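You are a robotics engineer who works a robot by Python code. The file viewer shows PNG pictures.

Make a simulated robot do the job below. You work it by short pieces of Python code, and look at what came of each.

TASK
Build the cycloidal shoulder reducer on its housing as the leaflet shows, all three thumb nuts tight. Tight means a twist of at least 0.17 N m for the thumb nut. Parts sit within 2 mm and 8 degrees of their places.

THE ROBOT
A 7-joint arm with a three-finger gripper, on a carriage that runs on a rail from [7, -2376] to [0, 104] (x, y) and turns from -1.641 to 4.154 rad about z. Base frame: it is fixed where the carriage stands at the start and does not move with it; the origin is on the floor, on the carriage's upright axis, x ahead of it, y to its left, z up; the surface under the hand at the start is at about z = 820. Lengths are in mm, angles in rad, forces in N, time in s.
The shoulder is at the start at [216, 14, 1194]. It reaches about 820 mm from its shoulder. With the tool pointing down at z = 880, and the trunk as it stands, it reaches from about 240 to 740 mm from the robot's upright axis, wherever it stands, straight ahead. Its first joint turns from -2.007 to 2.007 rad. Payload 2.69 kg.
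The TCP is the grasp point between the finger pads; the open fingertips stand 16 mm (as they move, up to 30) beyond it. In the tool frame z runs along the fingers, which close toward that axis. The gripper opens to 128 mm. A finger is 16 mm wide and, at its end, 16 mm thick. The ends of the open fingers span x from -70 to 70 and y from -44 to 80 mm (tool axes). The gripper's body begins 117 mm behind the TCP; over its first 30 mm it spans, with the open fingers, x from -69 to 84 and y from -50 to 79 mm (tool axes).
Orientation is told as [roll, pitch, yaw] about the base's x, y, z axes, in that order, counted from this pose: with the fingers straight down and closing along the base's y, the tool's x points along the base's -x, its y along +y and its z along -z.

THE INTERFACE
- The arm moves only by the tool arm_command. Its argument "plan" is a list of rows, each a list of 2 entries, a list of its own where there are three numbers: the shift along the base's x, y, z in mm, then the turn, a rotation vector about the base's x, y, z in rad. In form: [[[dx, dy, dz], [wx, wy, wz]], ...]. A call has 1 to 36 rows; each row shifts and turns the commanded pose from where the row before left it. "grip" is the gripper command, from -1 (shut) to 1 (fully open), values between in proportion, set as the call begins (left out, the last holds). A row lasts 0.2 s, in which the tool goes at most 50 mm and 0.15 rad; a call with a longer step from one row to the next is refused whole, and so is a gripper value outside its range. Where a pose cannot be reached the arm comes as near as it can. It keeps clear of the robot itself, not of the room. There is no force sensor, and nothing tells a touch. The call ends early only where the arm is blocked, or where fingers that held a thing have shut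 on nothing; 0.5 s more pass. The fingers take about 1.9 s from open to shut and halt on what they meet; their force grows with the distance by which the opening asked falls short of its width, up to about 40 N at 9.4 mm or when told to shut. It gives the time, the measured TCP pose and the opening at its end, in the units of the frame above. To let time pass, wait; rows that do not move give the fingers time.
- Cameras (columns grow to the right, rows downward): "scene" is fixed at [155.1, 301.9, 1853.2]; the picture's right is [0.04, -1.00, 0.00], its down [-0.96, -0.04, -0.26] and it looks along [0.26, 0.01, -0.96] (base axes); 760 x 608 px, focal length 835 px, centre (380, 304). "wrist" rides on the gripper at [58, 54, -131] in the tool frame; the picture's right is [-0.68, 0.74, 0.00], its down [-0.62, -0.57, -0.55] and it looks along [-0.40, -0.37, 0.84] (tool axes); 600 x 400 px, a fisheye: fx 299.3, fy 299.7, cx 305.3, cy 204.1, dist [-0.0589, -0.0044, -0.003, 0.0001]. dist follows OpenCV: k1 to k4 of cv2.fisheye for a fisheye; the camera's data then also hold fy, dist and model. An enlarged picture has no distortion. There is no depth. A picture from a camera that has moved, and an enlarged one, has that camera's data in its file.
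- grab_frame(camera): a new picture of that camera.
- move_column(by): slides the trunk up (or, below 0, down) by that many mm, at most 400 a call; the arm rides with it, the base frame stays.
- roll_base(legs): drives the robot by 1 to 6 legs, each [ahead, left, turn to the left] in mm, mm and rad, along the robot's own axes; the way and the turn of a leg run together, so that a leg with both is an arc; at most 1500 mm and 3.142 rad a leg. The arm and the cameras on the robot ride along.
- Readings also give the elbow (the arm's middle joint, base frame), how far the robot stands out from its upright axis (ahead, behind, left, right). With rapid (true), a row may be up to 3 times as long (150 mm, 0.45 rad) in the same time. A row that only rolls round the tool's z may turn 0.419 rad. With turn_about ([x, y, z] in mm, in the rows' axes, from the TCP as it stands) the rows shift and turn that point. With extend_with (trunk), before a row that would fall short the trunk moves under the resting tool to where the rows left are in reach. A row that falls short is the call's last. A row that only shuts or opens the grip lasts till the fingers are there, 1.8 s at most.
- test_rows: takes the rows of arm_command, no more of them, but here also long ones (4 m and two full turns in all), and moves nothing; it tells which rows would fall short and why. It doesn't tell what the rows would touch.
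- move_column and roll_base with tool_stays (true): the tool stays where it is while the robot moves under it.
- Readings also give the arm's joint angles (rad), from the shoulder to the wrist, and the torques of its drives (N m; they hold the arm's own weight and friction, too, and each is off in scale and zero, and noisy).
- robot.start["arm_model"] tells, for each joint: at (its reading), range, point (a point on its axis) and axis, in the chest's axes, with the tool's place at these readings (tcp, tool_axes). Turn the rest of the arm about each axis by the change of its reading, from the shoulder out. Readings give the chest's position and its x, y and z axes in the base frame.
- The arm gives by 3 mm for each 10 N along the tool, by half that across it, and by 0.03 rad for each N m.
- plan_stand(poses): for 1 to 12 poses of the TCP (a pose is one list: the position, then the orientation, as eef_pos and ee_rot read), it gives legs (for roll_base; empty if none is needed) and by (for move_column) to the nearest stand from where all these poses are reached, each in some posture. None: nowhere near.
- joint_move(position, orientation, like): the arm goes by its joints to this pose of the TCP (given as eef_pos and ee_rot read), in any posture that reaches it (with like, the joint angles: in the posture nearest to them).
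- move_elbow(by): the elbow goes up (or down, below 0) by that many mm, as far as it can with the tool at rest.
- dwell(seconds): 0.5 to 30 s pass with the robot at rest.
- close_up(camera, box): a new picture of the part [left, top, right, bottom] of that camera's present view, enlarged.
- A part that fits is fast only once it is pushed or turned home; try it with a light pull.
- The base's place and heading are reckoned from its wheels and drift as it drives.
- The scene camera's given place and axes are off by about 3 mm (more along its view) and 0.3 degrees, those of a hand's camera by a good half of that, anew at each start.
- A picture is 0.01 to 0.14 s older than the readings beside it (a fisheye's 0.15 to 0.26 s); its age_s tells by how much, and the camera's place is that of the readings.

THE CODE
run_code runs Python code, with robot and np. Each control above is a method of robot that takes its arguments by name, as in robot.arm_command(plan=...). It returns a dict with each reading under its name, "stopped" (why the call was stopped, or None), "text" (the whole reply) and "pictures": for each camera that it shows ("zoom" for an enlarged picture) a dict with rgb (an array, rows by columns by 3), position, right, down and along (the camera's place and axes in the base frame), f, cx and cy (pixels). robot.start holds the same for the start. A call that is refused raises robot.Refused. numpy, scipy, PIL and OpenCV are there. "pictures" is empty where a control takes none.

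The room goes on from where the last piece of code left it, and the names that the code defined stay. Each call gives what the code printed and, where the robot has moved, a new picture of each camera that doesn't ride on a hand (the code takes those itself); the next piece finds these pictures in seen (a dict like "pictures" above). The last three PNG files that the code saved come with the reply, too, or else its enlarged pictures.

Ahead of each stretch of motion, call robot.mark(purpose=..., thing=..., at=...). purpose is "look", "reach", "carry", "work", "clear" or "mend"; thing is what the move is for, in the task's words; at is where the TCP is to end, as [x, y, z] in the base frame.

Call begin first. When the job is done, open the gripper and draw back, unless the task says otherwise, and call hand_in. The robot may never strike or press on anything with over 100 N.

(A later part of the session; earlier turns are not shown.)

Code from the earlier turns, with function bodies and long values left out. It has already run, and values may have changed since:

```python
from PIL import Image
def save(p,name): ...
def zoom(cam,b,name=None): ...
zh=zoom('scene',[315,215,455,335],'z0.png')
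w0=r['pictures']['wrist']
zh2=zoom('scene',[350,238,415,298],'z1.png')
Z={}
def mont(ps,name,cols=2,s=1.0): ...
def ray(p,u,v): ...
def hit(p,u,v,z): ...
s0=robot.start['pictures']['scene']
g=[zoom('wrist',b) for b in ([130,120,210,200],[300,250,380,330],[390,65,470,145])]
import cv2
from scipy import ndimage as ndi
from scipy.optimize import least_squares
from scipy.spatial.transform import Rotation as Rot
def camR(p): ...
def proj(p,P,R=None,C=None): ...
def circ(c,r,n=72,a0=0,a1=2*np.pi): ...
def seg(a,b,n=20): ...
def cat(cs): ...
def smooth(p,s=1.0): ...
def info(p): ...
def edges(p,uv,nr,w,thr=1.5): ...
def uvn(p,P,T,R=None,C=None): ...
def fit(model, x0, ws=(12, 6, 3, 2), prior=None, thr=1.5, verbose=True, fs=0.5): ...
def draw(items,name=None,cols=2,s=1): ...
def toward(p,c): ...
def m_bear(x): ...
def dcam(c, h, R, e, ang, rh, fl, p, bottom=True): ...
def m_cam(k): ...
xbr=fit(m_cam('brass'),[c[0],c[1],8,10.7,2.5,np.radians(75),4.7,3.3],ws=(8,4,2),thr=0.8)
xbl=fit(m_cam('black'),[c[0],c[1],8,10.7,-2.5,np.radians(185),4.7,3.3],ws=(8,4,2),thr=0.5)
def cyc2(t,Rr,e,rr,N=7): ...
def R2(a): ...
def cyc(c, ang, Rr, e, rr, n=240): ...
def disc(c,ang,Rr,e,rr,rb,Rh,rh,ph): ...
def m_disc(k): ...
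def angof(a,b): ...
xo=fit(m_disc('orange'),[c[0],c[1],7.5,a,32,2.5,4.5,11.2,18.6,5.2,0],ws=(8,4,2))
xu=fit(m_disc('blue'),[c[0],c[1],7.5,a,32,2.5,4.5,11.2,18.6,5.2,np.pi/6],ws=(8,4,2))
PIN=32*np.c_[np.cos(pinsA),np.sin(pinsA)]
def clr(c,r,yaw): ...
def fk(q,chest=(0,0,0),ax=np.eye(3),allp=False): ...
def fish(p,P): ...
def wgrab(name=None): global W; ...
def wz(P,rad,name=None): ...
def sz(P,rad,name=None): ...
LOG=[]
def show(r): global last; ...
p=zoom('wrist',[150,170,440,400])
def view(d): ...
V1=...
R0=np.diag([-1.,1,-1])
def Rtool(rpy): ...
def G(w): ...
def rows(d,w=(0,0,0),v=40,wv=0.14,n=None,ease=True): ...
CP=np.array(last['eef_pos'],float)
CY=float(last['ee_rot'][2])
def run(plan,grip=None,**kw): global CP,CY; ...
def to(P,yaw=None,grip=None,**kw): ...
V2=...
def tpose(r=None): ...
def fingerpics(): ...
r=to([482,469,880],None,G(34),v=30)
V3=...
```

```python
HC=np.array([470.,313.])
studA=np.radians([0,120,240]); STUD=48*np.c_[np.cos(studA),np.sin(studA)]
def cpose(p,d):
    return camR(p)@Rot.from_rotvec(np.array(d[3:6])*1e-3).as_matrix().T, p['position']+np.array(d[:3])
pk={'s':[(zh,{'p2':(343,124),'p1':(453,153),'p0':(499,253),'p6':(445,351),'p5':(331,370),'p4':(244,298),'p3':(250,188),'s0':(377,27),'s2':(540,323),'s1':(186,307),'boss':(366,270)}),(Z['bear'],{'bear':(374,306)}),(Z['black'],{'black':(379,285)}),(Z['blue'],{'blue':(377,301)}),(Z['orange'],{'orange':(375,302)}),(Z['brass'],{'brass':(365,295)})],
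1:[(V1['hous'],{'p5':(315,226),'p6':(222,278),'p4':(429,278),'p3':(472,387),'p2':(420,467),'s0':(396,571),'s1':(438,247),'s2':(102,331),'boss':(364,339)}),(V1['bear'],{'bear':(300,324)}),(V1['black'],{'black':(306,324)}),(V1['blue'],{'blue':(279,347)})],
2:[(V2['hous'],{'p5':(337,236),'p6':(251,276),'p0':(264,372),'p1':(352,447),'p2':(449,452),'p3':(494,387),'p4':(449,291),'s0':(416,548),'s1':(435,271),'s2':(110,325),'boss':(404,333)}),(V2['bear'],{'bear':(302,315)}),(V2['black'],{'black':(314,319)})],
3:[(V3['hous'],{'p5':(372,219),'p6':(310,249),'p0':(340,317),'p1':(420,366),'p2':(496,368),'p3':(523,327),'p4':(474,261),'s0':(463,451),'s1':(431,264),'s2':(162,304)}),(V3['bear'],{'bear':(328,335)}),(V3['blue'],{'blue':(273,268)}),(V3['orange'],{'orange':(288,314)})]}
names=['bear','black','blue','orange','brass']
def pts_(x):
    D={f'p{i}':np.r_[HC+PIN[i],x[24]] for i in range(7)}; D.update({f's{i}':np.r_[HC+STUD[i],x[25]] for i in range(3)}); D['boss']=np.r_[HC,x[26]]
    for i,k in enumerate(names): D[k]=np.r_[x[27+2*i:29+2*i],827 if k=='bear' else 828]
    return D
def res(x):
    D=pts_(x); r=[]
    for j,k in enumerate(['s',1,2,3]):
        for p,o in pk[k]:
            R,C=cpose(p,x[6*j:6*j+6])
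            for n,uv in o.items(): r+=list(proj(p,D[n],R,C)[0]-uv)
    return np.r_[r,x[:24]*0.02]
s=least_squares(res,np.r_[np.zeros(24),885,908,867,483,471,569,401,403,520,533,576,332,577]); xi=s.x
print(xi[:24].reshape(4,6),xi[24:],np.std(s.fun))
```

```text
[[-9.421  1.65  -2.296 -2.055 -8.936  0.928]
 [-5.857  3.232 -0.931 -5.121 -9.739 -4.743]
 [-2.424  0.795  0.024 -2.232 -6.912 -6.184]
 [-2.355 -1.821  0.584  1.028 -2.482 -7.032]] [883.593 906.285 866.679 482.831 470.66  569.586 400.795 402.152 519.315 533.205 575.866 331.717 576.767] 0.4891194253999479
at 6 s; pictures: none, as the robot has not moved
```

```python
def tealmask(p,d=7):
    im=smooth(p); m=(im[...,1]>im[...,0]*1.3)&(im[...,2]>im[...,0]*1.25)&(im[...,2]<im[...,1]*1.1)&(im[...,2]>im[...,1]*0.8)&(im[...,1]>25)
    m=ndi.binary_opening(m,iterations=2)
    p['_mask']=ndi.binary_dilation(m,iterations=d); return p
HP=dict(zp=883.6,zs=906.3,zb=866.7,rp=2.5,rs=2.1,rbo=23.6,rbi=11.4,zsh=892.,rsh=5.9,zd=860.,rd=56.)
def hous(H,p=None,C=None,inner=True,boss=True,disk=True,pins=range(7),studs=range(3),sh=True):
    cs=[circ(np.r_[HC+PIN[i],H['zp']],H['rp'],24) for i in pins]+[circ(np.r_[HC+STUD[i],H['zs']],H['rs'],24) for i in studs]
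    if inner: cs.append(circ(np.r_[HC,H['zb']],H['rbi'],60))
    a=angof(HC,C)+np.pi
    if boss: cs.append(circ(np.r_[HC,H['zb']],H['rbo'],60,a-1.2,a+1.2))
    if disk: cs.append(circ(np.r_[HC,H['zd']],H['rd'],60,a-1.3,a+1.3))
    if sh: cs+=[circ(np.r_[HC+STUD[i],H['zsh']],H['rsh'],30) for i in studs]
    return cat(cs)
DP=dict(Rr=32.0,e=2.435,rr=4.58,rb=10.65,Rh=17.82,rh=4.9)
def discm(k,c,ang,D=DP): return disc(c,ang,*D.values(),0 if k=='orange' else np.pi/6)
VW={'s':dict(Z,hous=zh,hous2=zh2),1:V1,2:V2,3:V3}
use={'s':['hous','hous2','bear','black','blue','orange','brass'],1:['hous','bear','black','blue','orange'],2:['hous','bear','black','blue'],3:['hous','bear','blue','orange']}
for k in [1,2,3]:
    for n in use[k]: tealmask(VW[k][n])
def unpack(x):
    H=dict(zip(HP,x[24:35])); D=dict(zip(DP,x[35:41])); o=x[41:]
    return H,D,o
def model(x):
    H,D,o=unpack(x); out=[]
    cur={'bear':cat([circ([o[0],o[1],820+o[2]],o[3]),circ([o[0],o[1],820+o[2]],o[4])]),
         'black':dcam([o[5],o[6],828],8,o[17],-2.5,o[7],o[18],o[19],None,False),'brass':dcam([o[8],o[9],828],8,o[17],2.5,o[10],o[18],o[19],None,False),
         'blue':discm('blue',[o[11],o[12],828],o[13],D),'orange':discm('orange',[o[14],o[15],828],o[16],D)}
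    for j,k in enumerate(['s',1,2,3]):
        for n in use[k]:
            p=VW[k][n]; R,C=cpose(p,x[6*j:6*j+6])
            out.append((p,*(hous(H,p,C) if n.startswith('hous') else cur[n]),R,C))
    return out
x0=np.r_[xi[:24],list(HP.values()),list(DP.values()),xi[27:29],7,4.72,9.07,xi[29:31],xbl[5],xi[35:37],xbr[5],xi[31:33],xu[3],xi[33:35],xo[3],10.45,4.65,2.75]
xa=fit(model,x0,ws=(5,3,2,2),thr=1.0)
print(xa[:24].reshape(4,6)); print(fit.sd[:24].reshape(4,6)); H,D,o=unpack(xa); print({k:round(v,2) for k,v in H.items()},{k:round(v,3) for k,v in D.items()},o,fit.sd[24:])
its=model(xa); draw([it for it in its if it[0] is V1['hous'] or it[0] is V2['hous'] or it[0] is V3['hous']],'a.png',3); draw(its[:2],'b.png');
```

```text
n 6755 of 7146 med 0.14
[[-4.209  3.308  0.303 -3.753 -3.469  1.204]
 [-4.76   1.84  -0.542 -1.687 -5.557 -4.936]
 [-1.758  0.765  0.606 -1.465 -2.306 -6.523]
 [-2.452 -1.544  0.558  0.726 -0.151 -7.685]]
[[0.153 0.205 0.146 0.199 0.158 0.119]
 [0.078 0.087 0.059 0.223 0.203 0.124]
 [0.053 0.065 0.046 0.227 0.182 0.126]
 [0.035 0.033 0.031 0.153 0.163 0.124]]
{'zp': np.float64(884.01), 'zs': np.float64(906.48), 'zb': np.float64(867.04), 'rp': np.float64(2.6), 'rs': np.float64(1.99), 'rbo': np.float64(23.52), 'rbi': np.float64(11.3), 'zsh': np.float64(889.06), 'rsh': np.float64(5.88), 'zd': np.float64(859.36), 'rd': np.float64(55.83)} {'Rr': np.float64(32.16), 'e': np.float64(2.44), 'rr': np.float64(4.602), 'rb': np.float64(10.683), 'Rh': np.float64(17.903), 'rh': np.float64(4.907)} [482.575 470.785   6.737   4.73    9.115 569.201 400.847   3.218 331.437 577.002   1.368 401.879 519.448  -0.764 532.81  575.787   0.082  10.508   4.666
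   2.768] [0.035 0.036 0.041 0.004 0.007 0.012 0.007 0.039 0.009 0.058 0.023 0.038 0.003 0.034 0.004 0.004 0.002 0.023 0.024 0.036 0.003 0.004 0.024 0.021 0.003 0.036
 0.042 0.004 0.026 0.031 0.    0.034 0.038 0.    0.003 0.005 0.008]
at 6 s; pictures: a.png, b.png
```

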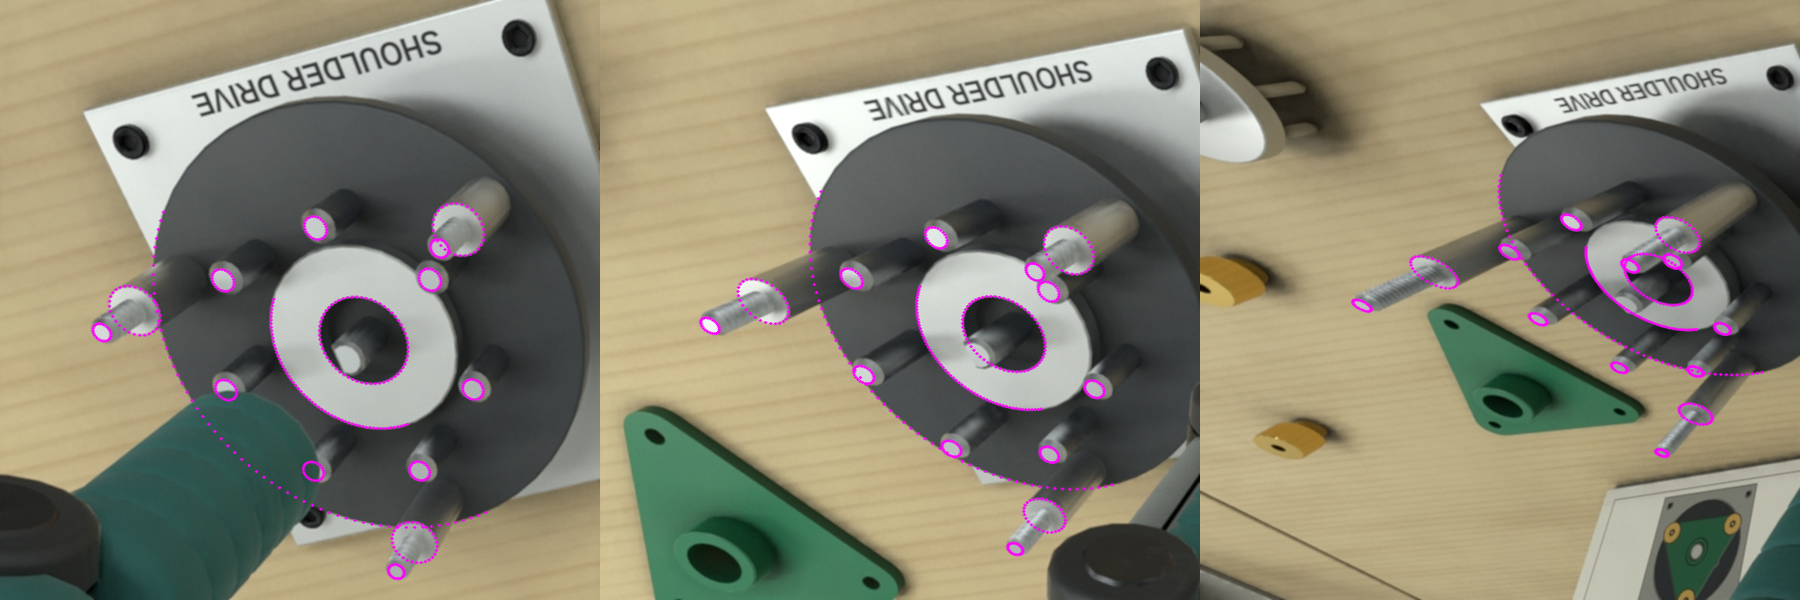

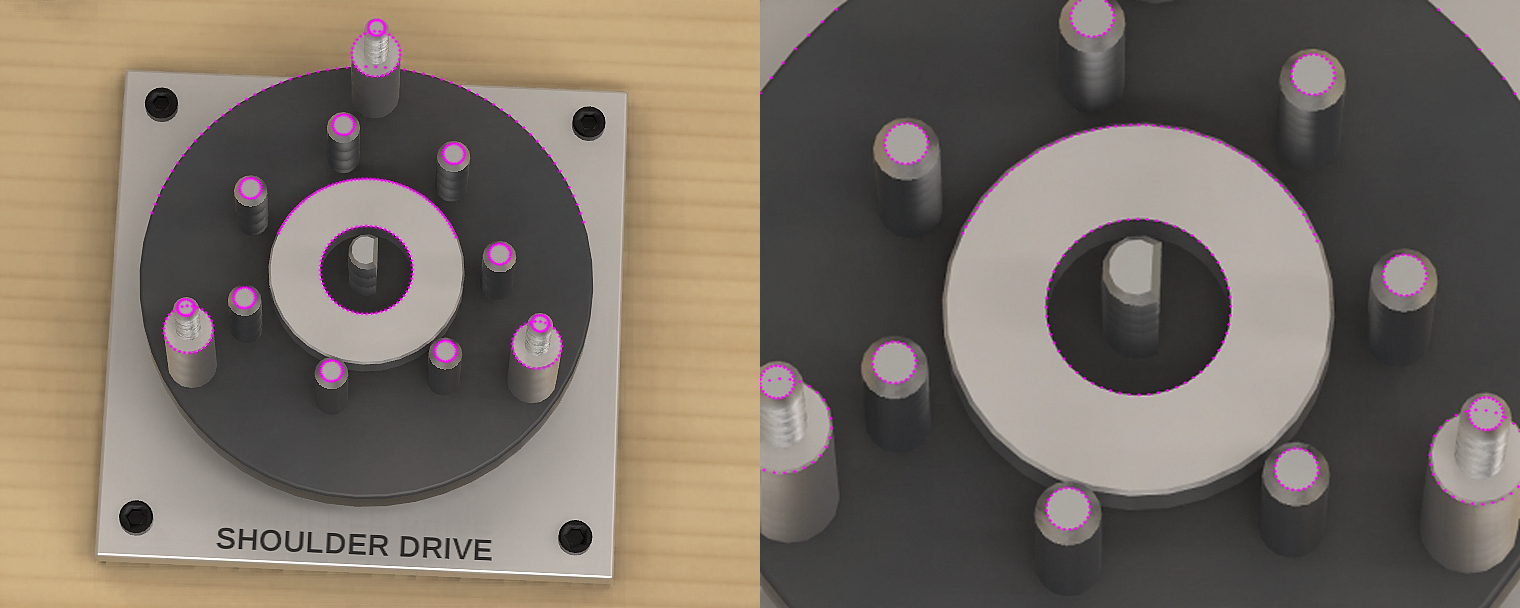

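```python
H={k:float(v) for k,v in H.items()}; DP={k:float(v) for k,v in D.items()}; O=o.copy()
he=[]
for w_,r_ in [(w0,robot.start),(V1['W'],V1['r']),(V2['W'],V2['r']),(V3['W'],V3['r'])]:
    P,R=tpose(r_); he.append((R.T@(w_['position']-P),camR(w_)@R)); print(he[-1][0],Rot.from_matrix(he[-1][1]).as_rotvec()*1000)
Cn=np.mean([h[0] for h in he],0); Rn=Rot.from_matrix([h[1] for h in he]).mean().as_matrix()
def handeye(d): return Rn@Rot.from_rotvec(np.array(d[3:6])*1e-3).as_matrix().T, Cn+d[:3]
def tipsil(c,ztip,r,rho,C,L=14):
    c=np.array([c[0],c[1],ztip-rho]); v=c-C; dist=np.linalg.norm(v); v/=dist
    e1=np.cross(v,[0,0,1]); e1/=np.linalg.norm(e1); e2=np.cross(e1,v)
    t=np.linspace(0,np.pi,50); n=np.cos(t)[:,None]*e1+np.sin(t)[:,None]*e2-v*r/dist; n/=np.linalg.norm(n,axis=1)[:,None]
    nx=n*[1,1,0]; nx/=np.linalg.norm(nx,axis=1)[:,None]
    P=c+(r-rho)*nx+rho*n; T=np.gradient(P,axis=0); T/=np.linalg.norm(T,axis=1)[:,None]
    return cat([(P,T),seg(P[0],P[0]-[0,0,L],15),seg(P[-1],P[-1]-[0,0,L],15)])
FP=[([g[2],g[1],g[0]],127.8),(V2['fing'],69.7),(V3['fing'],33.8)]
FA=np.radians([90,210,330])
def mf(x):
    R,C=handeye(x[:6]); out=[]
    for j,(ps,w) in enumerate(FP):
        for p,a in zip(ps,FA):
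            rr=w/2+8+x[11+j]; out.append((p,*tipsil([rr*np.cos(a),rr*np.sin(a)],x[6+j],x[9],x[10],C),R,C))
    return out
x0=np.r_[np.zeros(6),16,27,29.5,8,7,0,0,0]
xf=fit(mf,x0,ws=(25,15,8,4,3),prior=lambda x:np.r_[x[:3]/1.5,x[3:6]/3,x[11:14]/0.15],fs=1.5); print(xf,fit.sd)
draw(mf(xf),'a.png',3,0.8);
```

```text
[  58.647   52.989 -130.547] [  290.708   670.679 -2234.782]
[  57.538   51.754 -129.594] [  292.894   667.87  -2233.789]
[  59.21    53.13  -130.759] [  293.818   667.584 -2233.478]
[  57.487   53.541 -130.268] [  292.598   670.08  -2233.369]
n 662 of 720 med 0.63
[ 0.197 -1.893  0.     0.224 -1.733  4.78  14.352 22.327 23.291  7.918  1.723 -0.013  0.03   0.019] [0.067 0.078 0.75  0.411 0.28  0.106 0.771 0.774 0.774 0.007 0.147 0.062 0.037 0.022]
at 6 s; pictures: a.png
```

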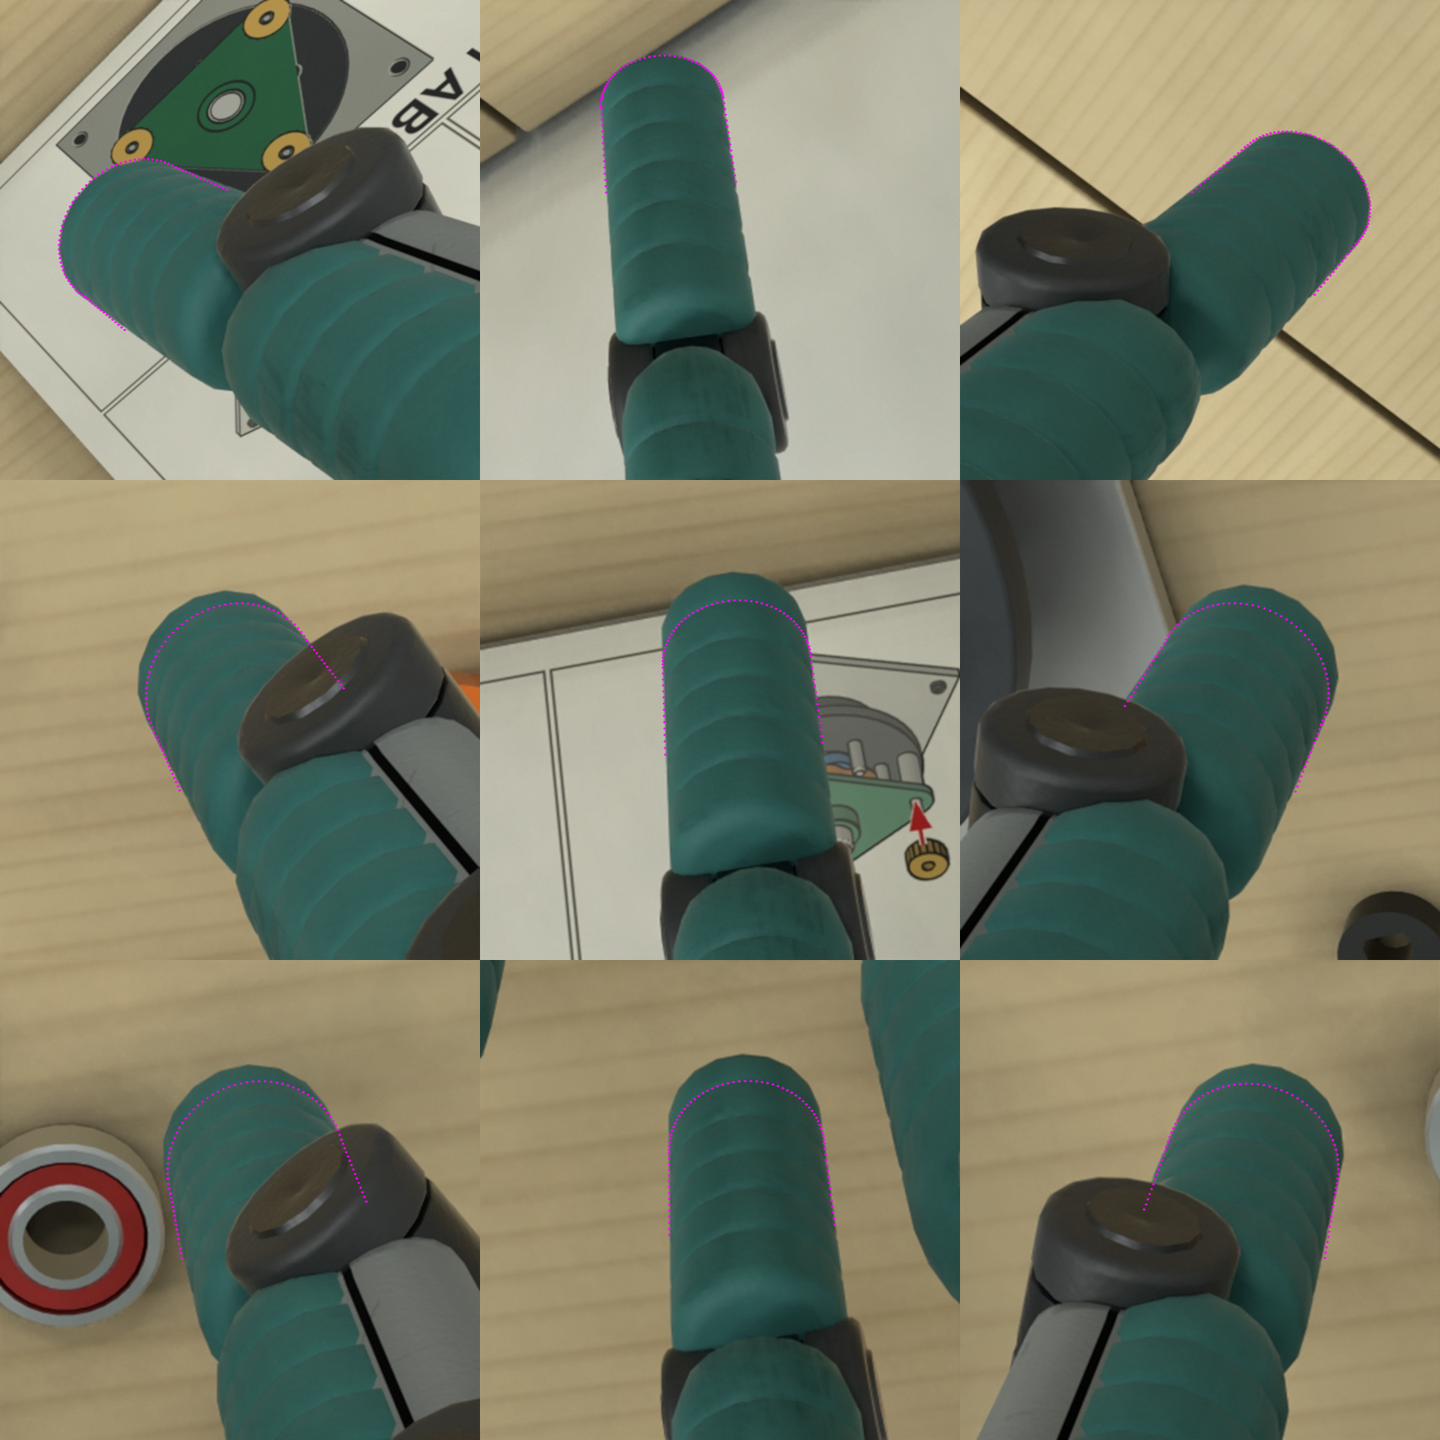

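```python
x0=xf.copy(); x0[7]+=5.5; x0[8]+=5.5
xf=fit(mf,x0,ws=(12,6,4,3),prior=lambda x:np.r_[x[:3]/1.5,x[3:6]/3,x[11:14]/0.15],fs=1.5,thr=3); print(xf,fit.sd)
draw(mf(xf),'a.png',3,0.8);
Rhe,Che=handeye(xf[:6])
for j,V in [(1,V1),(2,V2),(3,V3)]:
    R,C=cpose(V['hous'],xa[6*j:6*j+6]); Rt=R.T@Rhe; Pt=C-Rt@Che
    print(Pt,Rot.from_matrix(Rt@R0.T).as_euler('xyz')*1000,V['r']['eef_pos'],V['r']['ee_rot'])
    P,RR=fk(V['r']['joint angles'],[0.4,102.5,1214.6],Rot.from_euler('z',0.5205).as_matrix().T); print('  fk',P,Rot.from_matrix(RR@R0.T).as_euler('xyz')*1000)
p=sz([470,490,850],25,'b.png')
```

```text
n 698 of 720 med 0.5
[ 0.164 -2.202  0.    -2.141 -0.785  4.379 16.645 29.558 30.561  7.926  4.333  0.06  -0.028 -0.086] [0.068 0.08  0.75  0.412 0.28  0.109 0.77  0.774 0.775 0.007 0.144 0.062 0.037 0.022]
[ 468.521  447.684 1096.716] [ -6.479  -2.03  519.882] [472.4, 444.9, 1097.5] [-0.001, 0.001, 0.52]
  fk [ 473.004  445.754 1097.692] [ -0.848  -0.245 521.179]
[479.382 469.959 980.084] [ -4.339   4.323 589.767] [482.9, 468.0, 978.8] [-0.001, 0.005, 0.591]
  fk [482.738 469.123 980.828] [ -1.691   2.933 593.54 ]
[478.738 469.668 879.456] [ -3.392   4.879 587.873] [481.9, 468.8, 878.8] [-0.001, 0.005, 0.591]
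  fk [482.011 469.535 879.872] [ -1.313   4.663 590.625]
at 6 s; pictures: a.png, b.png
```

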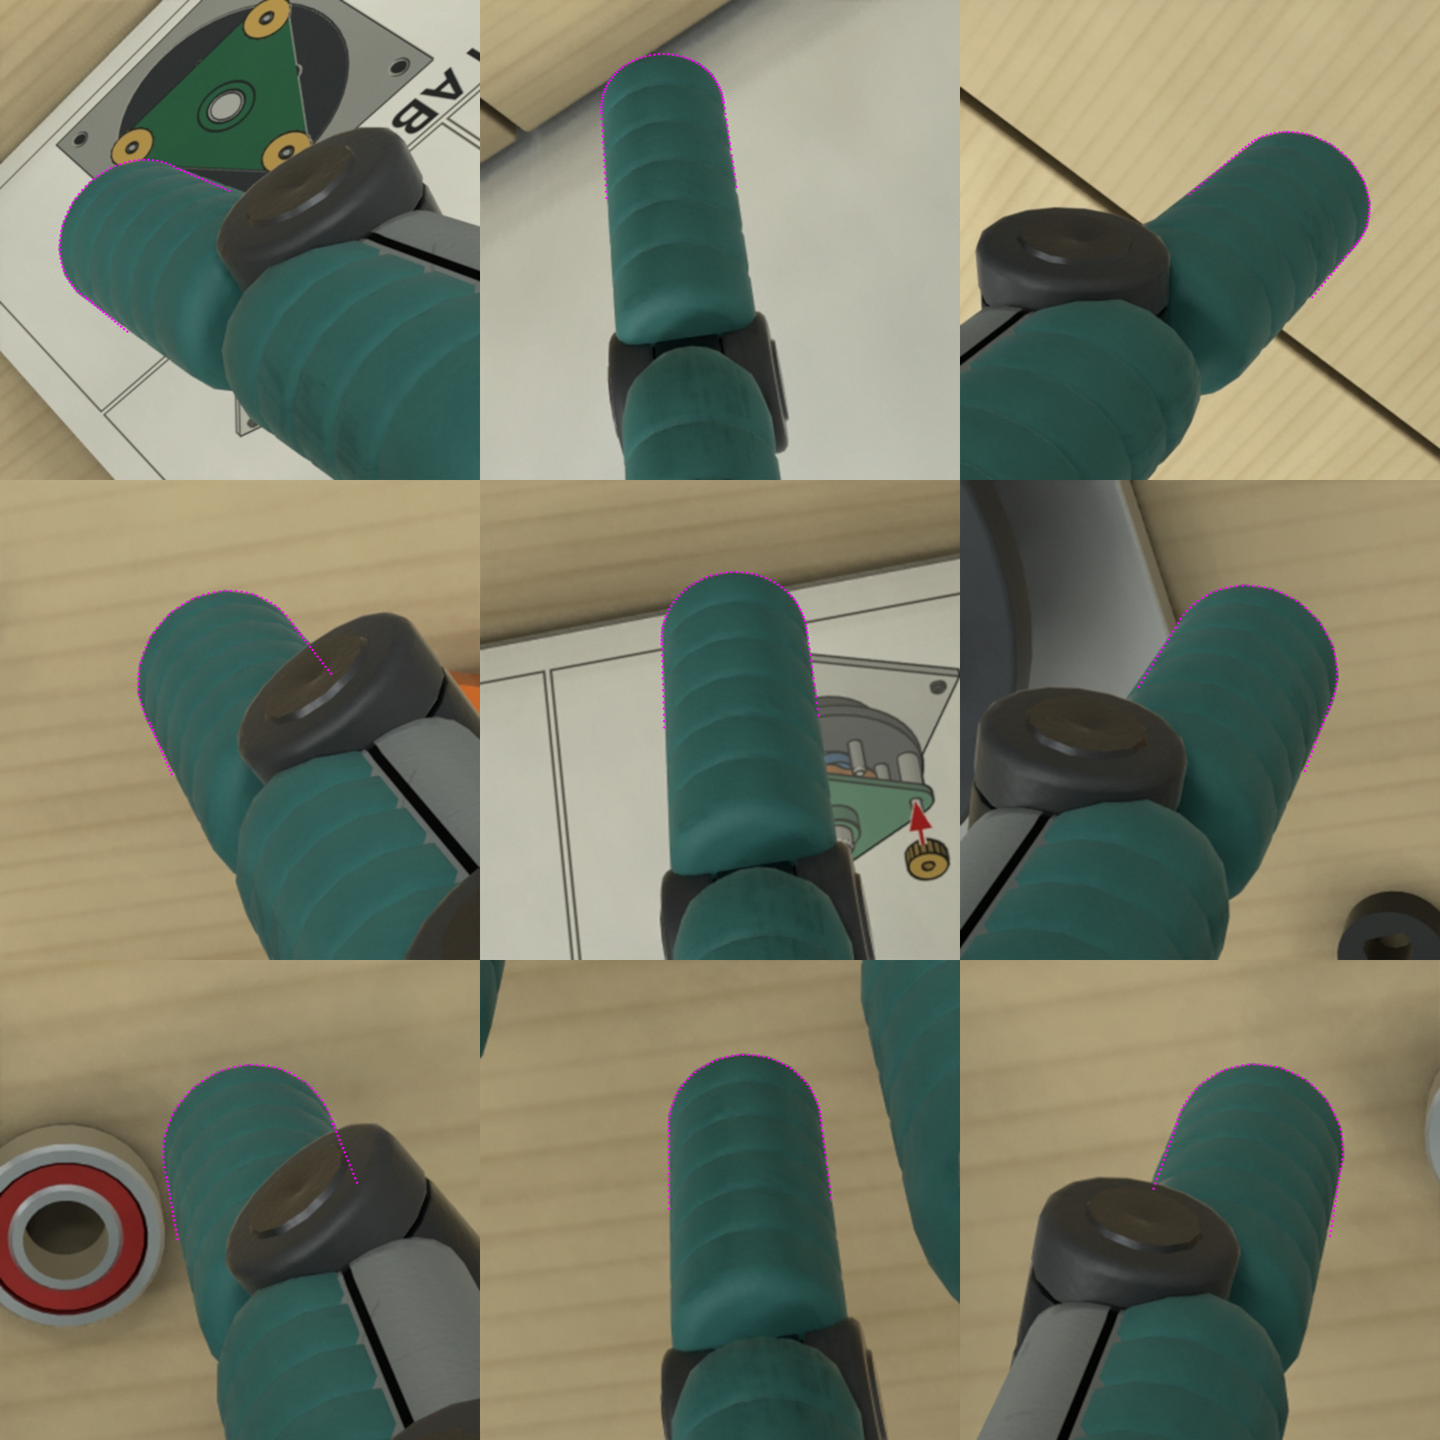

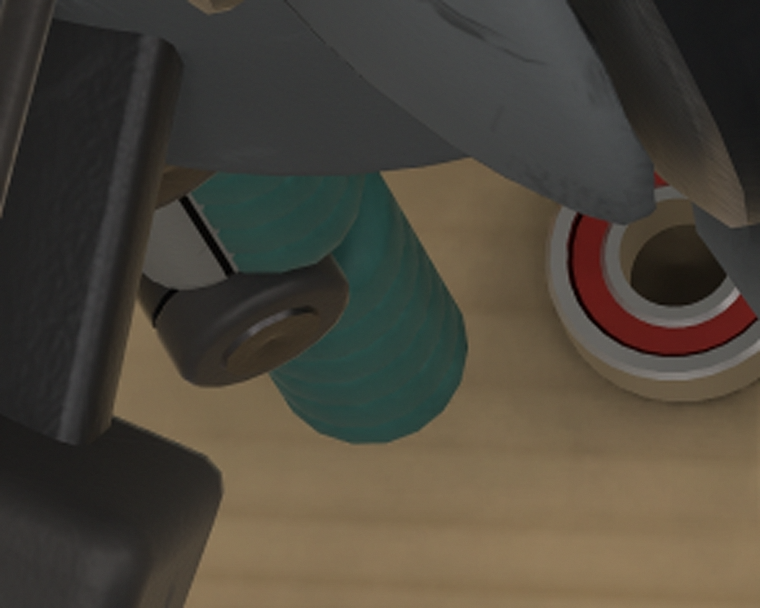

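```python
def tipz(w): return 30.78-65+np.sqrt(65**2-(w/2-22.3)**2)
def tool_from_cam(R,C):
    Rt=R.T@Rhe; return C-Rt@Che,Rt
def cam_from_tool(x):
    Rt=Rtool(np.array(x[3:6])*1e-3); return Rhe@Rt.T, np.array(x[:3])+Rt@Che
def tvec(Pt,Rt): return np.r_[Pt,Rot.from_matrix(Rt@R0.T).as_euler('xyz')*1000]
TX=tvec(*tool_from_cam(*cpose(V3['hous'],xa[18:24])))
def tpt(x,p): return np.array(x[:3])+Rtool(np.array(x[3:6])*1e-3)@np.array(p,float)
OFF=TX[:3]-CP
def guess(): 
    y=last['ee_rot'][2]; y+=2*np.pi*np.round((CY-y)/2/np.pi)
    return np.r_[CP+OFF,last['ee_rot'][0]*1000-2,last['ee_rot'][1]*1000,y*1000-2]
LOC=[]
def locate(items,x0=None,ws=(20,10,5,3,2),rs=3.,name=None,keep=True):
    # items: list of (pic, fn(C)->(P,T))
    global TX,OFF
    g0=guess(); x0=g0 if x0 is None else x0
    for p,_ in items:
        if '_mask' not in p: tealmask(p)
    def m(x):
        R,C=cam_from_tool(x); return [(p,*f(C),R,C) for p,f in items]
    x=fit(m,x0,ws=ws,prior=lambda x:np.r_[(x[:3]-g0[:3])/3,(x[3:]-g0[3:])/rs*2],thr=1.0)
    print('tool',x,'sd',fit.sd,'off',x[:3]-CP)
    if keep: TX=x; OFF=x[:3]-CP; LOC.append((CP.copy(),CY,x,LOG[-1]))
    if name: draw(m(x),name,3)
    return x
def bearm(c): return cat([circ(c,O[3]),circ(c,O[4])])
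d=np.array([O[0],O[1],824.0])-tpt(TX,[0,0,27.0]); print(d)
r=run(rows([d[0],d[1],-14],v=14,ease=False)+rows([0,0,d[2]+14],v=10),G(29))
V4=view({'hous':([470,313,875],45),'bear':([483,471,825],22),'orange':([534,576,825],38),'blue':([403,520,825],38)})
x=locate([(V4['bear'],lambda C:bearm([O[0],O[1],820+O[2]])),(V4['blue'],lambda C:discm('blue',[O[11],O[12],828],O[13],DP)),(V4['orange'],lambda C:discm('orange',[O[14],O[15],828],O[16],DP)),(V4['hous'],lambda C:hous(H,None,C))],name='a.png')
print(tpt(x,[0,0,tipz(29)]))
```

```text
[  3.896   1.266 -28.456]
t 7.0 pos [485.9, 469.5, 849.9] rot [-0.001, 0.005, 0.591] w 29.0 stopped None
   q [-0.12, -0.03, 1.042, 1.672, -0.129, 0.499, -0.045] tau [-0.07, -0.47, -14.97, -2.85, 0.02, -0.01, 0.15]
   cmd [485.896 470.266 851.544] 0.5934 err [ 0.004 -0.766 -1.644] chest [0.5, 102.6, 1214.5]
n 1579 of 1614 med 0.16
tool [483.288 471.235 853.05   -3.865   2.865 589.353] sd [0.007 0.006 0.009 0.174 0.101 0.049] off [-2.608  0.968  1.506]
[483.281 471.089 822.74 ]
at 7 s; pictures: scene, a.png
```

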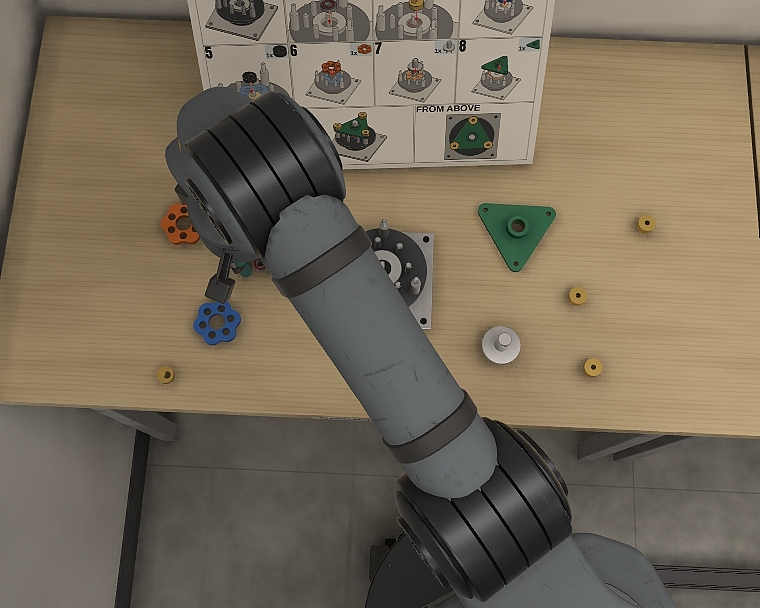

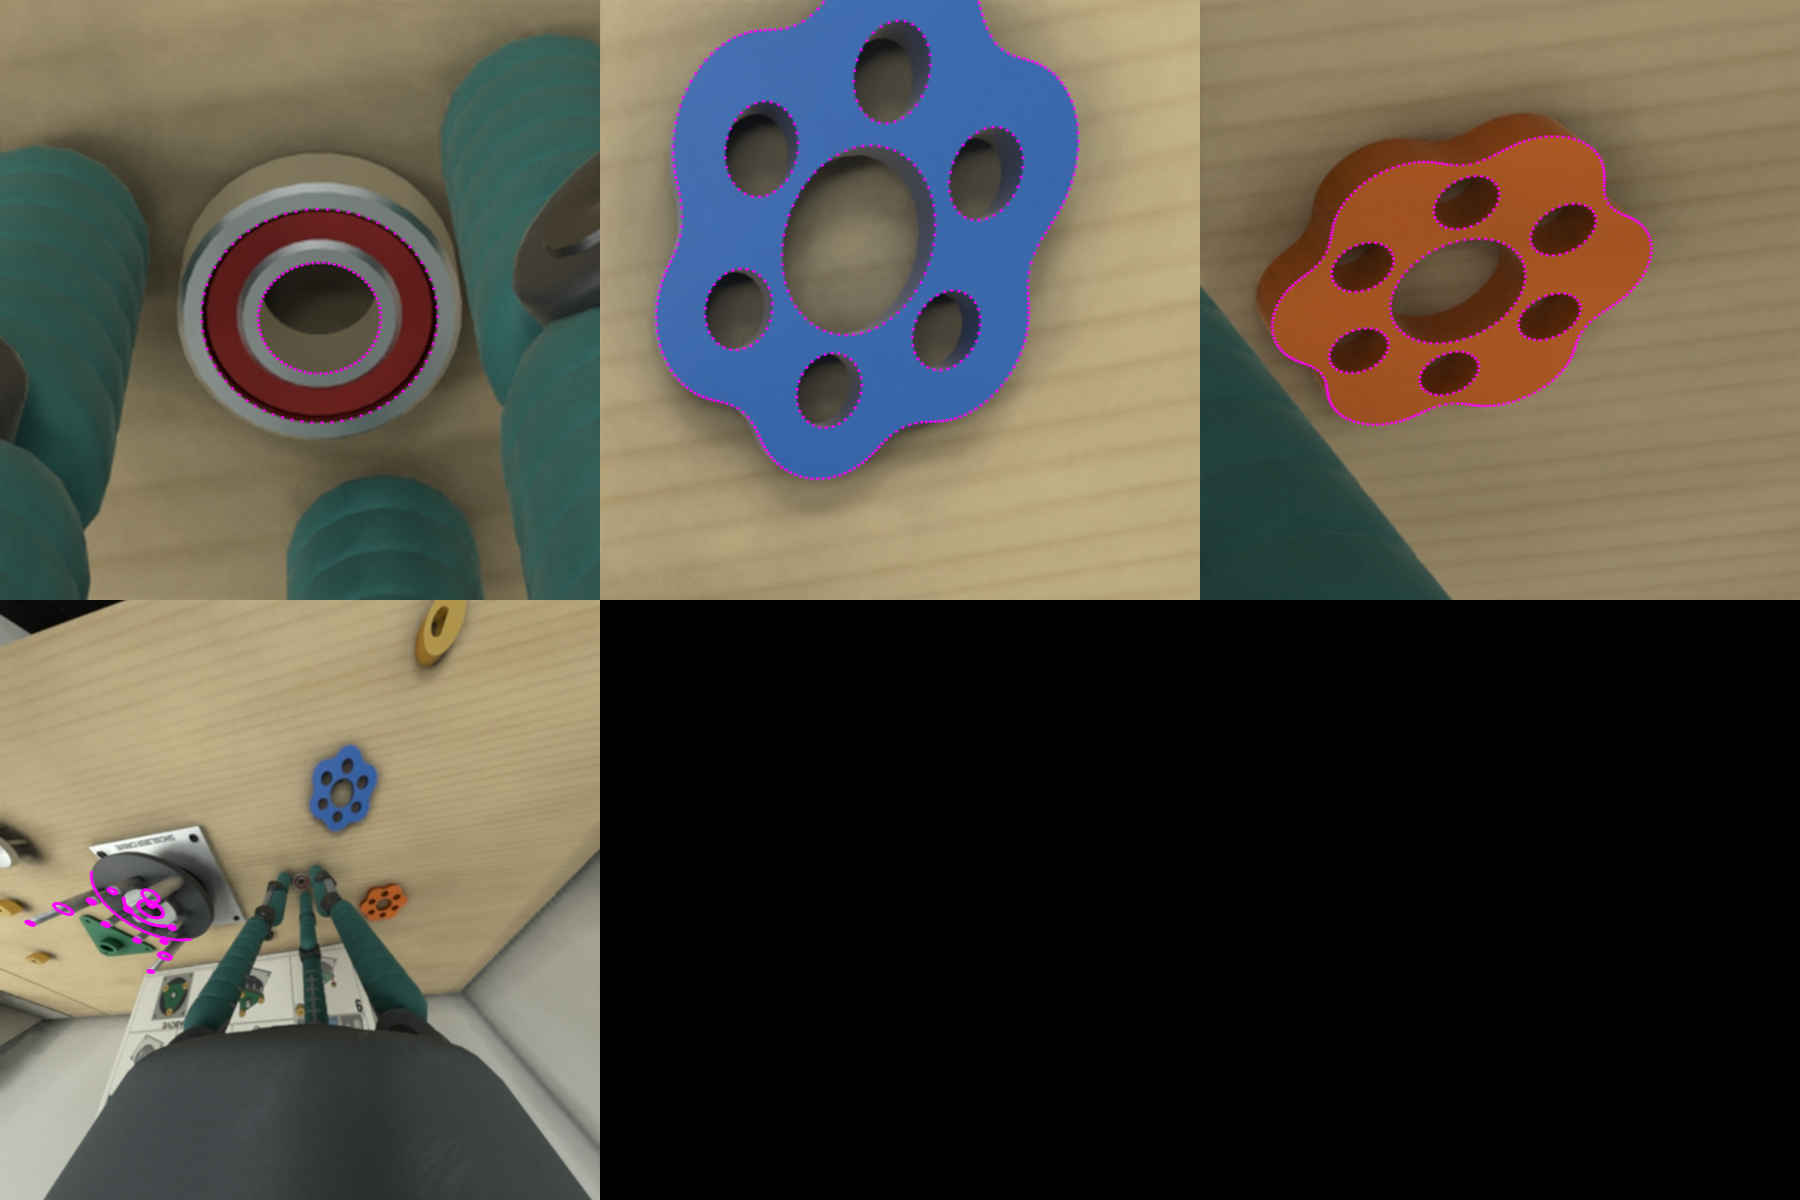

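```python
CH=np.array([0.4,102.5,1214.6]); CAX=Rot.from_euler('z',0.5205).as_matrix().T
def fkv(r=None):
    r=r or last; P,RR=fk(r['joint angles'],[CH[0],CH[1],r['chest position'][2]],CAX); return tvec(P,RR)
for V in (V1,V2,V3,V4):
    Rt=camR(V['W']).T@Rn
    print(fkv(V['r']),V['r']['eef_pos'],V['W']['position']-Rt@Cn)
V4b=view({'bear':([483,471,825],22),'orange':([534,576,825],38),'blue':([403,520,825],38)})
x=locate([(V4b['bear'],lambda C:bearm([O[0],O[1],820+O[2]])),(V4b['blue'],lambda C:discm('blue',[O[11],O[12],828],O[13],DP)),(V4b['orange'],lambda C:discm('orange',[O[14],O[15],828],O[16],DP))],keep=False)
p_old=p; p_new=sz([473,488,830],25,'b.png')
RS,CS=cpose(s0,xa[:6])
def fingM(x,w,p,rho=4.33,dz=0):
    c=tpt(x,[0,w/2+8,tipz(w)+dz]); F=np.diag([1,-1,-1.])
    P,T=tipsil((F@c)[:2],-c[2],7.93,rho,F@CS); return (p,P@F,T@F,RS,CS)
T3=tvec(*tool_from_cam(*cpose(V3['hous'],xa[18:24])))
draw([fingM(T3,33.8,p_old),fingM(TX,29,p_new)],'b.png');
```

```text
[ 473.004  445.754 1097.592   -0.848   -0.245  521.179] [472.4, 444.9, 1097.5] [ 473.471  444.408 1096.747]
[482.738 469.123 980.828  -1.691   2.933 593.54 ] [482.9, 468.0, 978.8] [481.884 467.917 979.225]
[482.011 469.535 879.872  -1.313   4.663 590.625] [481.9, 468.8, 878.8] [482.228 469.736 878.836]
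[486.727 470.402 851.579  -1.139   3.196 590.869] [485.9, 469.5, 849.9] [486.244 470.33  849.71 ]
n 1072 of 1104 med 0.12
tool [483.297 471.231 853.043  -3.655   2.936 589.402] sd [0.009 0.007 0.014 0.243 0.104 0.056] off [-2.599  0.965  1.499]
at 7 s; pictures: b.png
```

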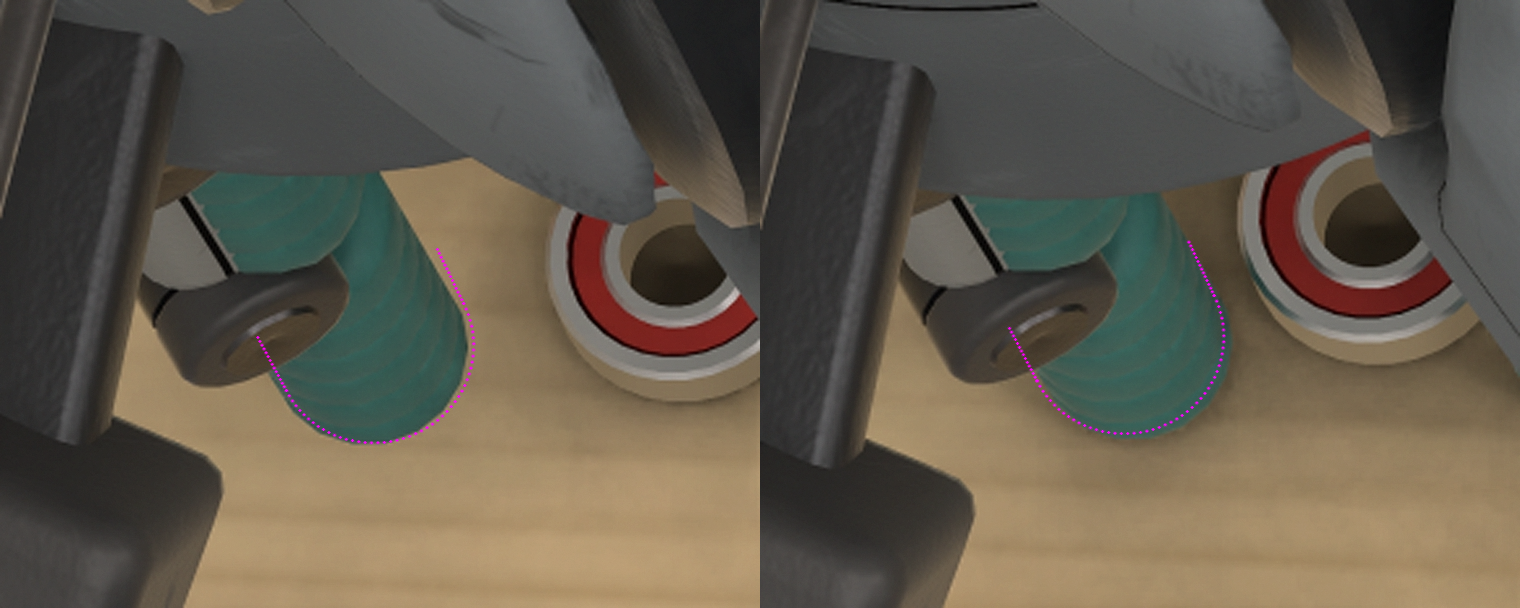

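```python
def tm(a,b,box,s=40):
    l,t,r_,bt=box; A=smooth(a)[t:bt,l:r_]; l2=max(0,l-s);t2=max(0,t-s); B=smooth(b)[t2:bt+s,l2:r_+s]
    M=cv2.matchTemplate(B,A,cv2.TM_CCOEFF_NORMED); j,i=np.unravel_index(M.argmax(),M.shape)
    q=lambda a,b,c:0.5*(a-c)/(a-2*b+c)
    return np.array([l2+i+q(*M[j,i-1:i+2])-l,t2+j+q(*M[j-1:j+2,i])-t]),M.max()
print(info(p_old),info(p_new))
sh,sc=tm(p_old,p_new,[150,430,250,560]); print(sh,sc)
def rayM(p,uv,R,C):
    d=R.T@np.array([(uv[0]-p['cx'])/p['f'],(uv[1]-p['cy'])/p['f'],1]); return d/np.linalg.norm(d)
def hitM(p,uv,z,R,C):
    d=rayM(p,uv,R,C); return C+d*(z-C[2])/d[2]
uv=np.array([215,480.]); X=hitM(p_old,uv,T3[2]+140,RS,CS); Xt=Rtool(T3[3:]*1e-3).T@(X-T3[:3]); print(Xt)
print('vision',proj(p_new,tpt(TX,Xt),RS,CS)-uv,'fk',proj(p_new,tpt(T3+fkv(V4['r'])-fkv(V3['r']),Xt),RS,CS)-uv)
print([V['W']['age_s'] for V in (V1,V2,V3,V4,V4b)],V4['bear']['age_s'])
print(robot.grab_frame(camera='wrist')['text'])
```

```text
{'position': array([ 155.1,  301.9, 1853.2]), 'right': array([ 0.044, -0.999,  0.   ]), 'down': array([-0.964, -0.043, -0.264]), 'along': array([ 0.263,  0.012, -0.965]), 'f': 12954.6, 'cx': 2528.2, 'cy': 885.6, 'age_s': 0.095} {'position': array([ 155.1,  301.9, 1853.2]), 'right': array([ 0.044, -0.999,  0.   ]), 'down': array([-0.964, -0.043, -0.264]), 'along': array([ 0.263,  0.012, -0.965]), 'f': 13224.5, 'cx': 2501.7, 'cy': 858.2, 'age_s': 0.083}
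[-8.433 22.676] 0.9954758
[  64.043   41.405 -139.83 ]
vision [[-22.99  19.2 ]] fk [[-8.861 23.546]]
[0.2, 0.203, 0.208, 0.196, 0.196] 0.196
taken
at 7 s; pictures: none, as the robot has not moved
```

```python
show(robot.dwell(seconds=0.5))
V4b=view({'bear':([483,471,825],22),'orange':([534,576,825],38),'blue':([403,520,825],38)})
x=locate([(V4b['bear'],lambda C:bearm([O[0],O[1],820+O[2]])),(V4b['blue'],lambda C:discm('blue',[O[11],O[12],828],O[13],DP)),(V4b['orange'],lambda C:discm('orange',[O[14],O[15],828],O[16],DP))])
print(fkv(),V4b['W']['age_s'])
```

```text
t 7.5 pos [485.6, 469.4, 850.2] rot [-0.001, 0.005, 0.591] w 29.0 stopped None
   q [-0.12, -0.03, 1.04, 1.674, -0.129, 0.497, -0.045] tau [0.13, -0.65, -14.81, -3.23, -0.05, 0.12, 0.12]
n 1071 of 1104 med 0.12
tool [482.946 470.936 850.881  -3.265   1.195 588.798] sd [0.009 0.006 0.013 0.237 0.102 0.055] off [-2.95   0.669 -0.663]
[486.962 470.511 852.11   -1.215   1.467 591.872] 0.208
at 8 s; pictures: scene, 096_zoom.png, 097_zoom.png, 098_zoom.png
```

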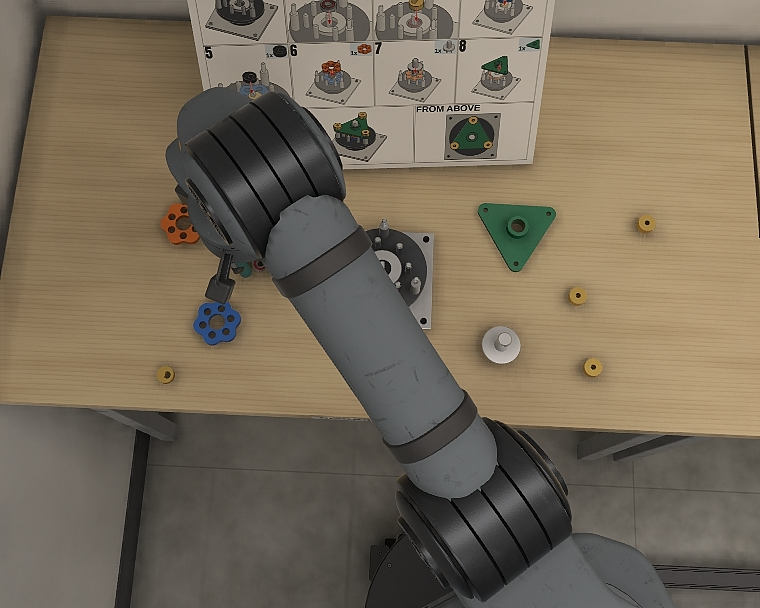

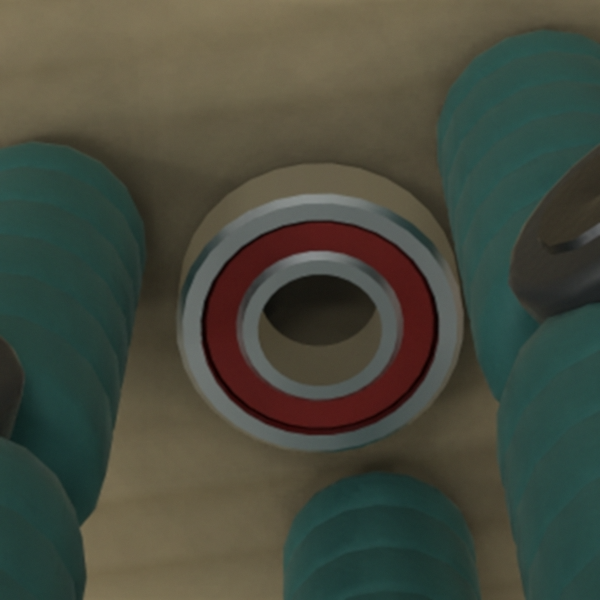

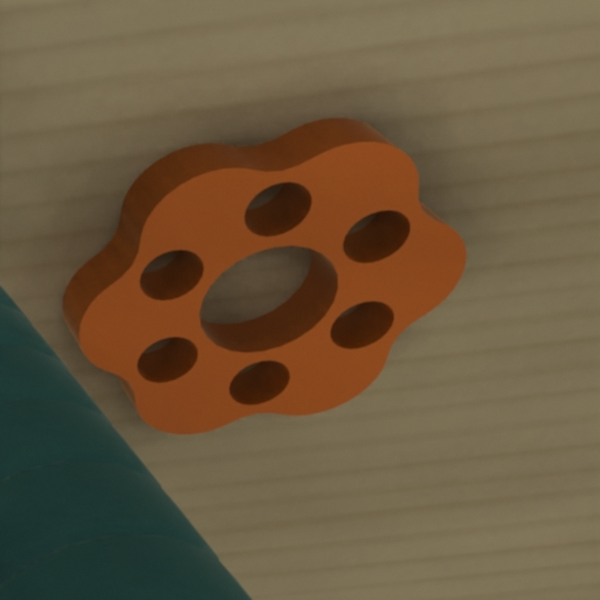

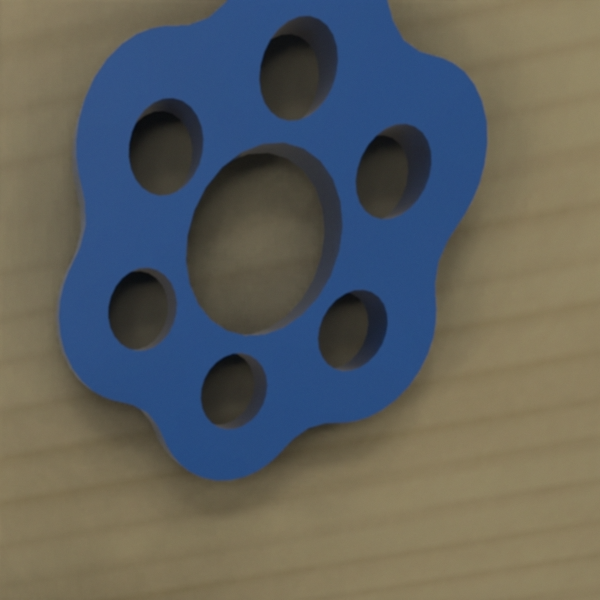

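```python
ZR=[[[0,0,0],[0,0,0]]]
r=run(ZR,G(16))
robot.mark(purpose='carry',thing='bearing',at=[473,312,897])
r=run(rows([0,-10,60],v=30)+ZR)
def inhand(p,fn,x0,ws=(20,10,5,3,2),pr=(2,2,2,30,30,100),name=None,thr=1.0):
    # part pose in the tool frame: origin x[:3], small turn x[3:5] (mrad) and yaw x[5] (mrad, in the world's sense)
    ps=p if isinstance(p,list) else [p]
    for q in ps:
        if '_mask' not in q: tealmask(q)
    x0=np.array(x0,float); P,T=fn
    def m(x):
        Rm=hR(x); return [(q,P@Rm.T+x[:3],T@Rm.T,Rhe,Che) for q in ps]
    x=fit(m,x0,ws=ws,prior=lambda x:(x-x0)/np.array(pr)*1.0,thr=thr); print('inhand',x,'sd',fit.sd)
    if name: draw(m(x),name,3)
    return x
def hR(x): return R0@Rot.from_rotvec([x[3]*1e-3,x[4]*1e-3,0]).as_matrix()@Rot.from_euler('z',x[5]*1e-3).as_matrix()
wgrab(); P,R=tpose(); pb=wz(P+R@[0,0,25],22)
IH=inhand(pb,bearm([0,0,0]),[0,0,24.1,0,0,0],name='a.png')
```

```text
t 8.3 pos [485.6, 469.4, 850.1] rot [-0.001, 0.005, 0.591] w 21.1 stopped None
   q [-0.12, -0.03, 1.04, 1.674, -0.129, 0.499, -0.045] tau [0.36, -0.83, -14.73, -3.14, -0.06, 0.06, 0.11]
   cmd [485.896 470.266 851.544] 0.5934 err [-0.296 -0.866 -1.444] chest [0.4, 102.6, 1214.5]
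t 9.5 pos [486.1, 459.9, 910.6] rot [-0.001, 0.005, 0.591] w 21.1 stopped None
   q [-0.103, -0.033, 0.859, 1.756, -0.159, 0.616, -0.091] tau [0.19, -0.7, -13.68, -3.79, -0.14, 0.12, 0.06]
   cmd [485.896 460.266 911.544] 0.5934 err [ 0.204 -0.366 -0.944] chest [0.4, 102.5, 1214.5]
n 123 of 144 med 0.18
inhand [-0.01  -0.1   23.843  6.229 -6.769  0.061] sd [ 0.064  0.058  0.173  3.227  3.465 49.999]
at 10 s; pictures: scene, a.png
```

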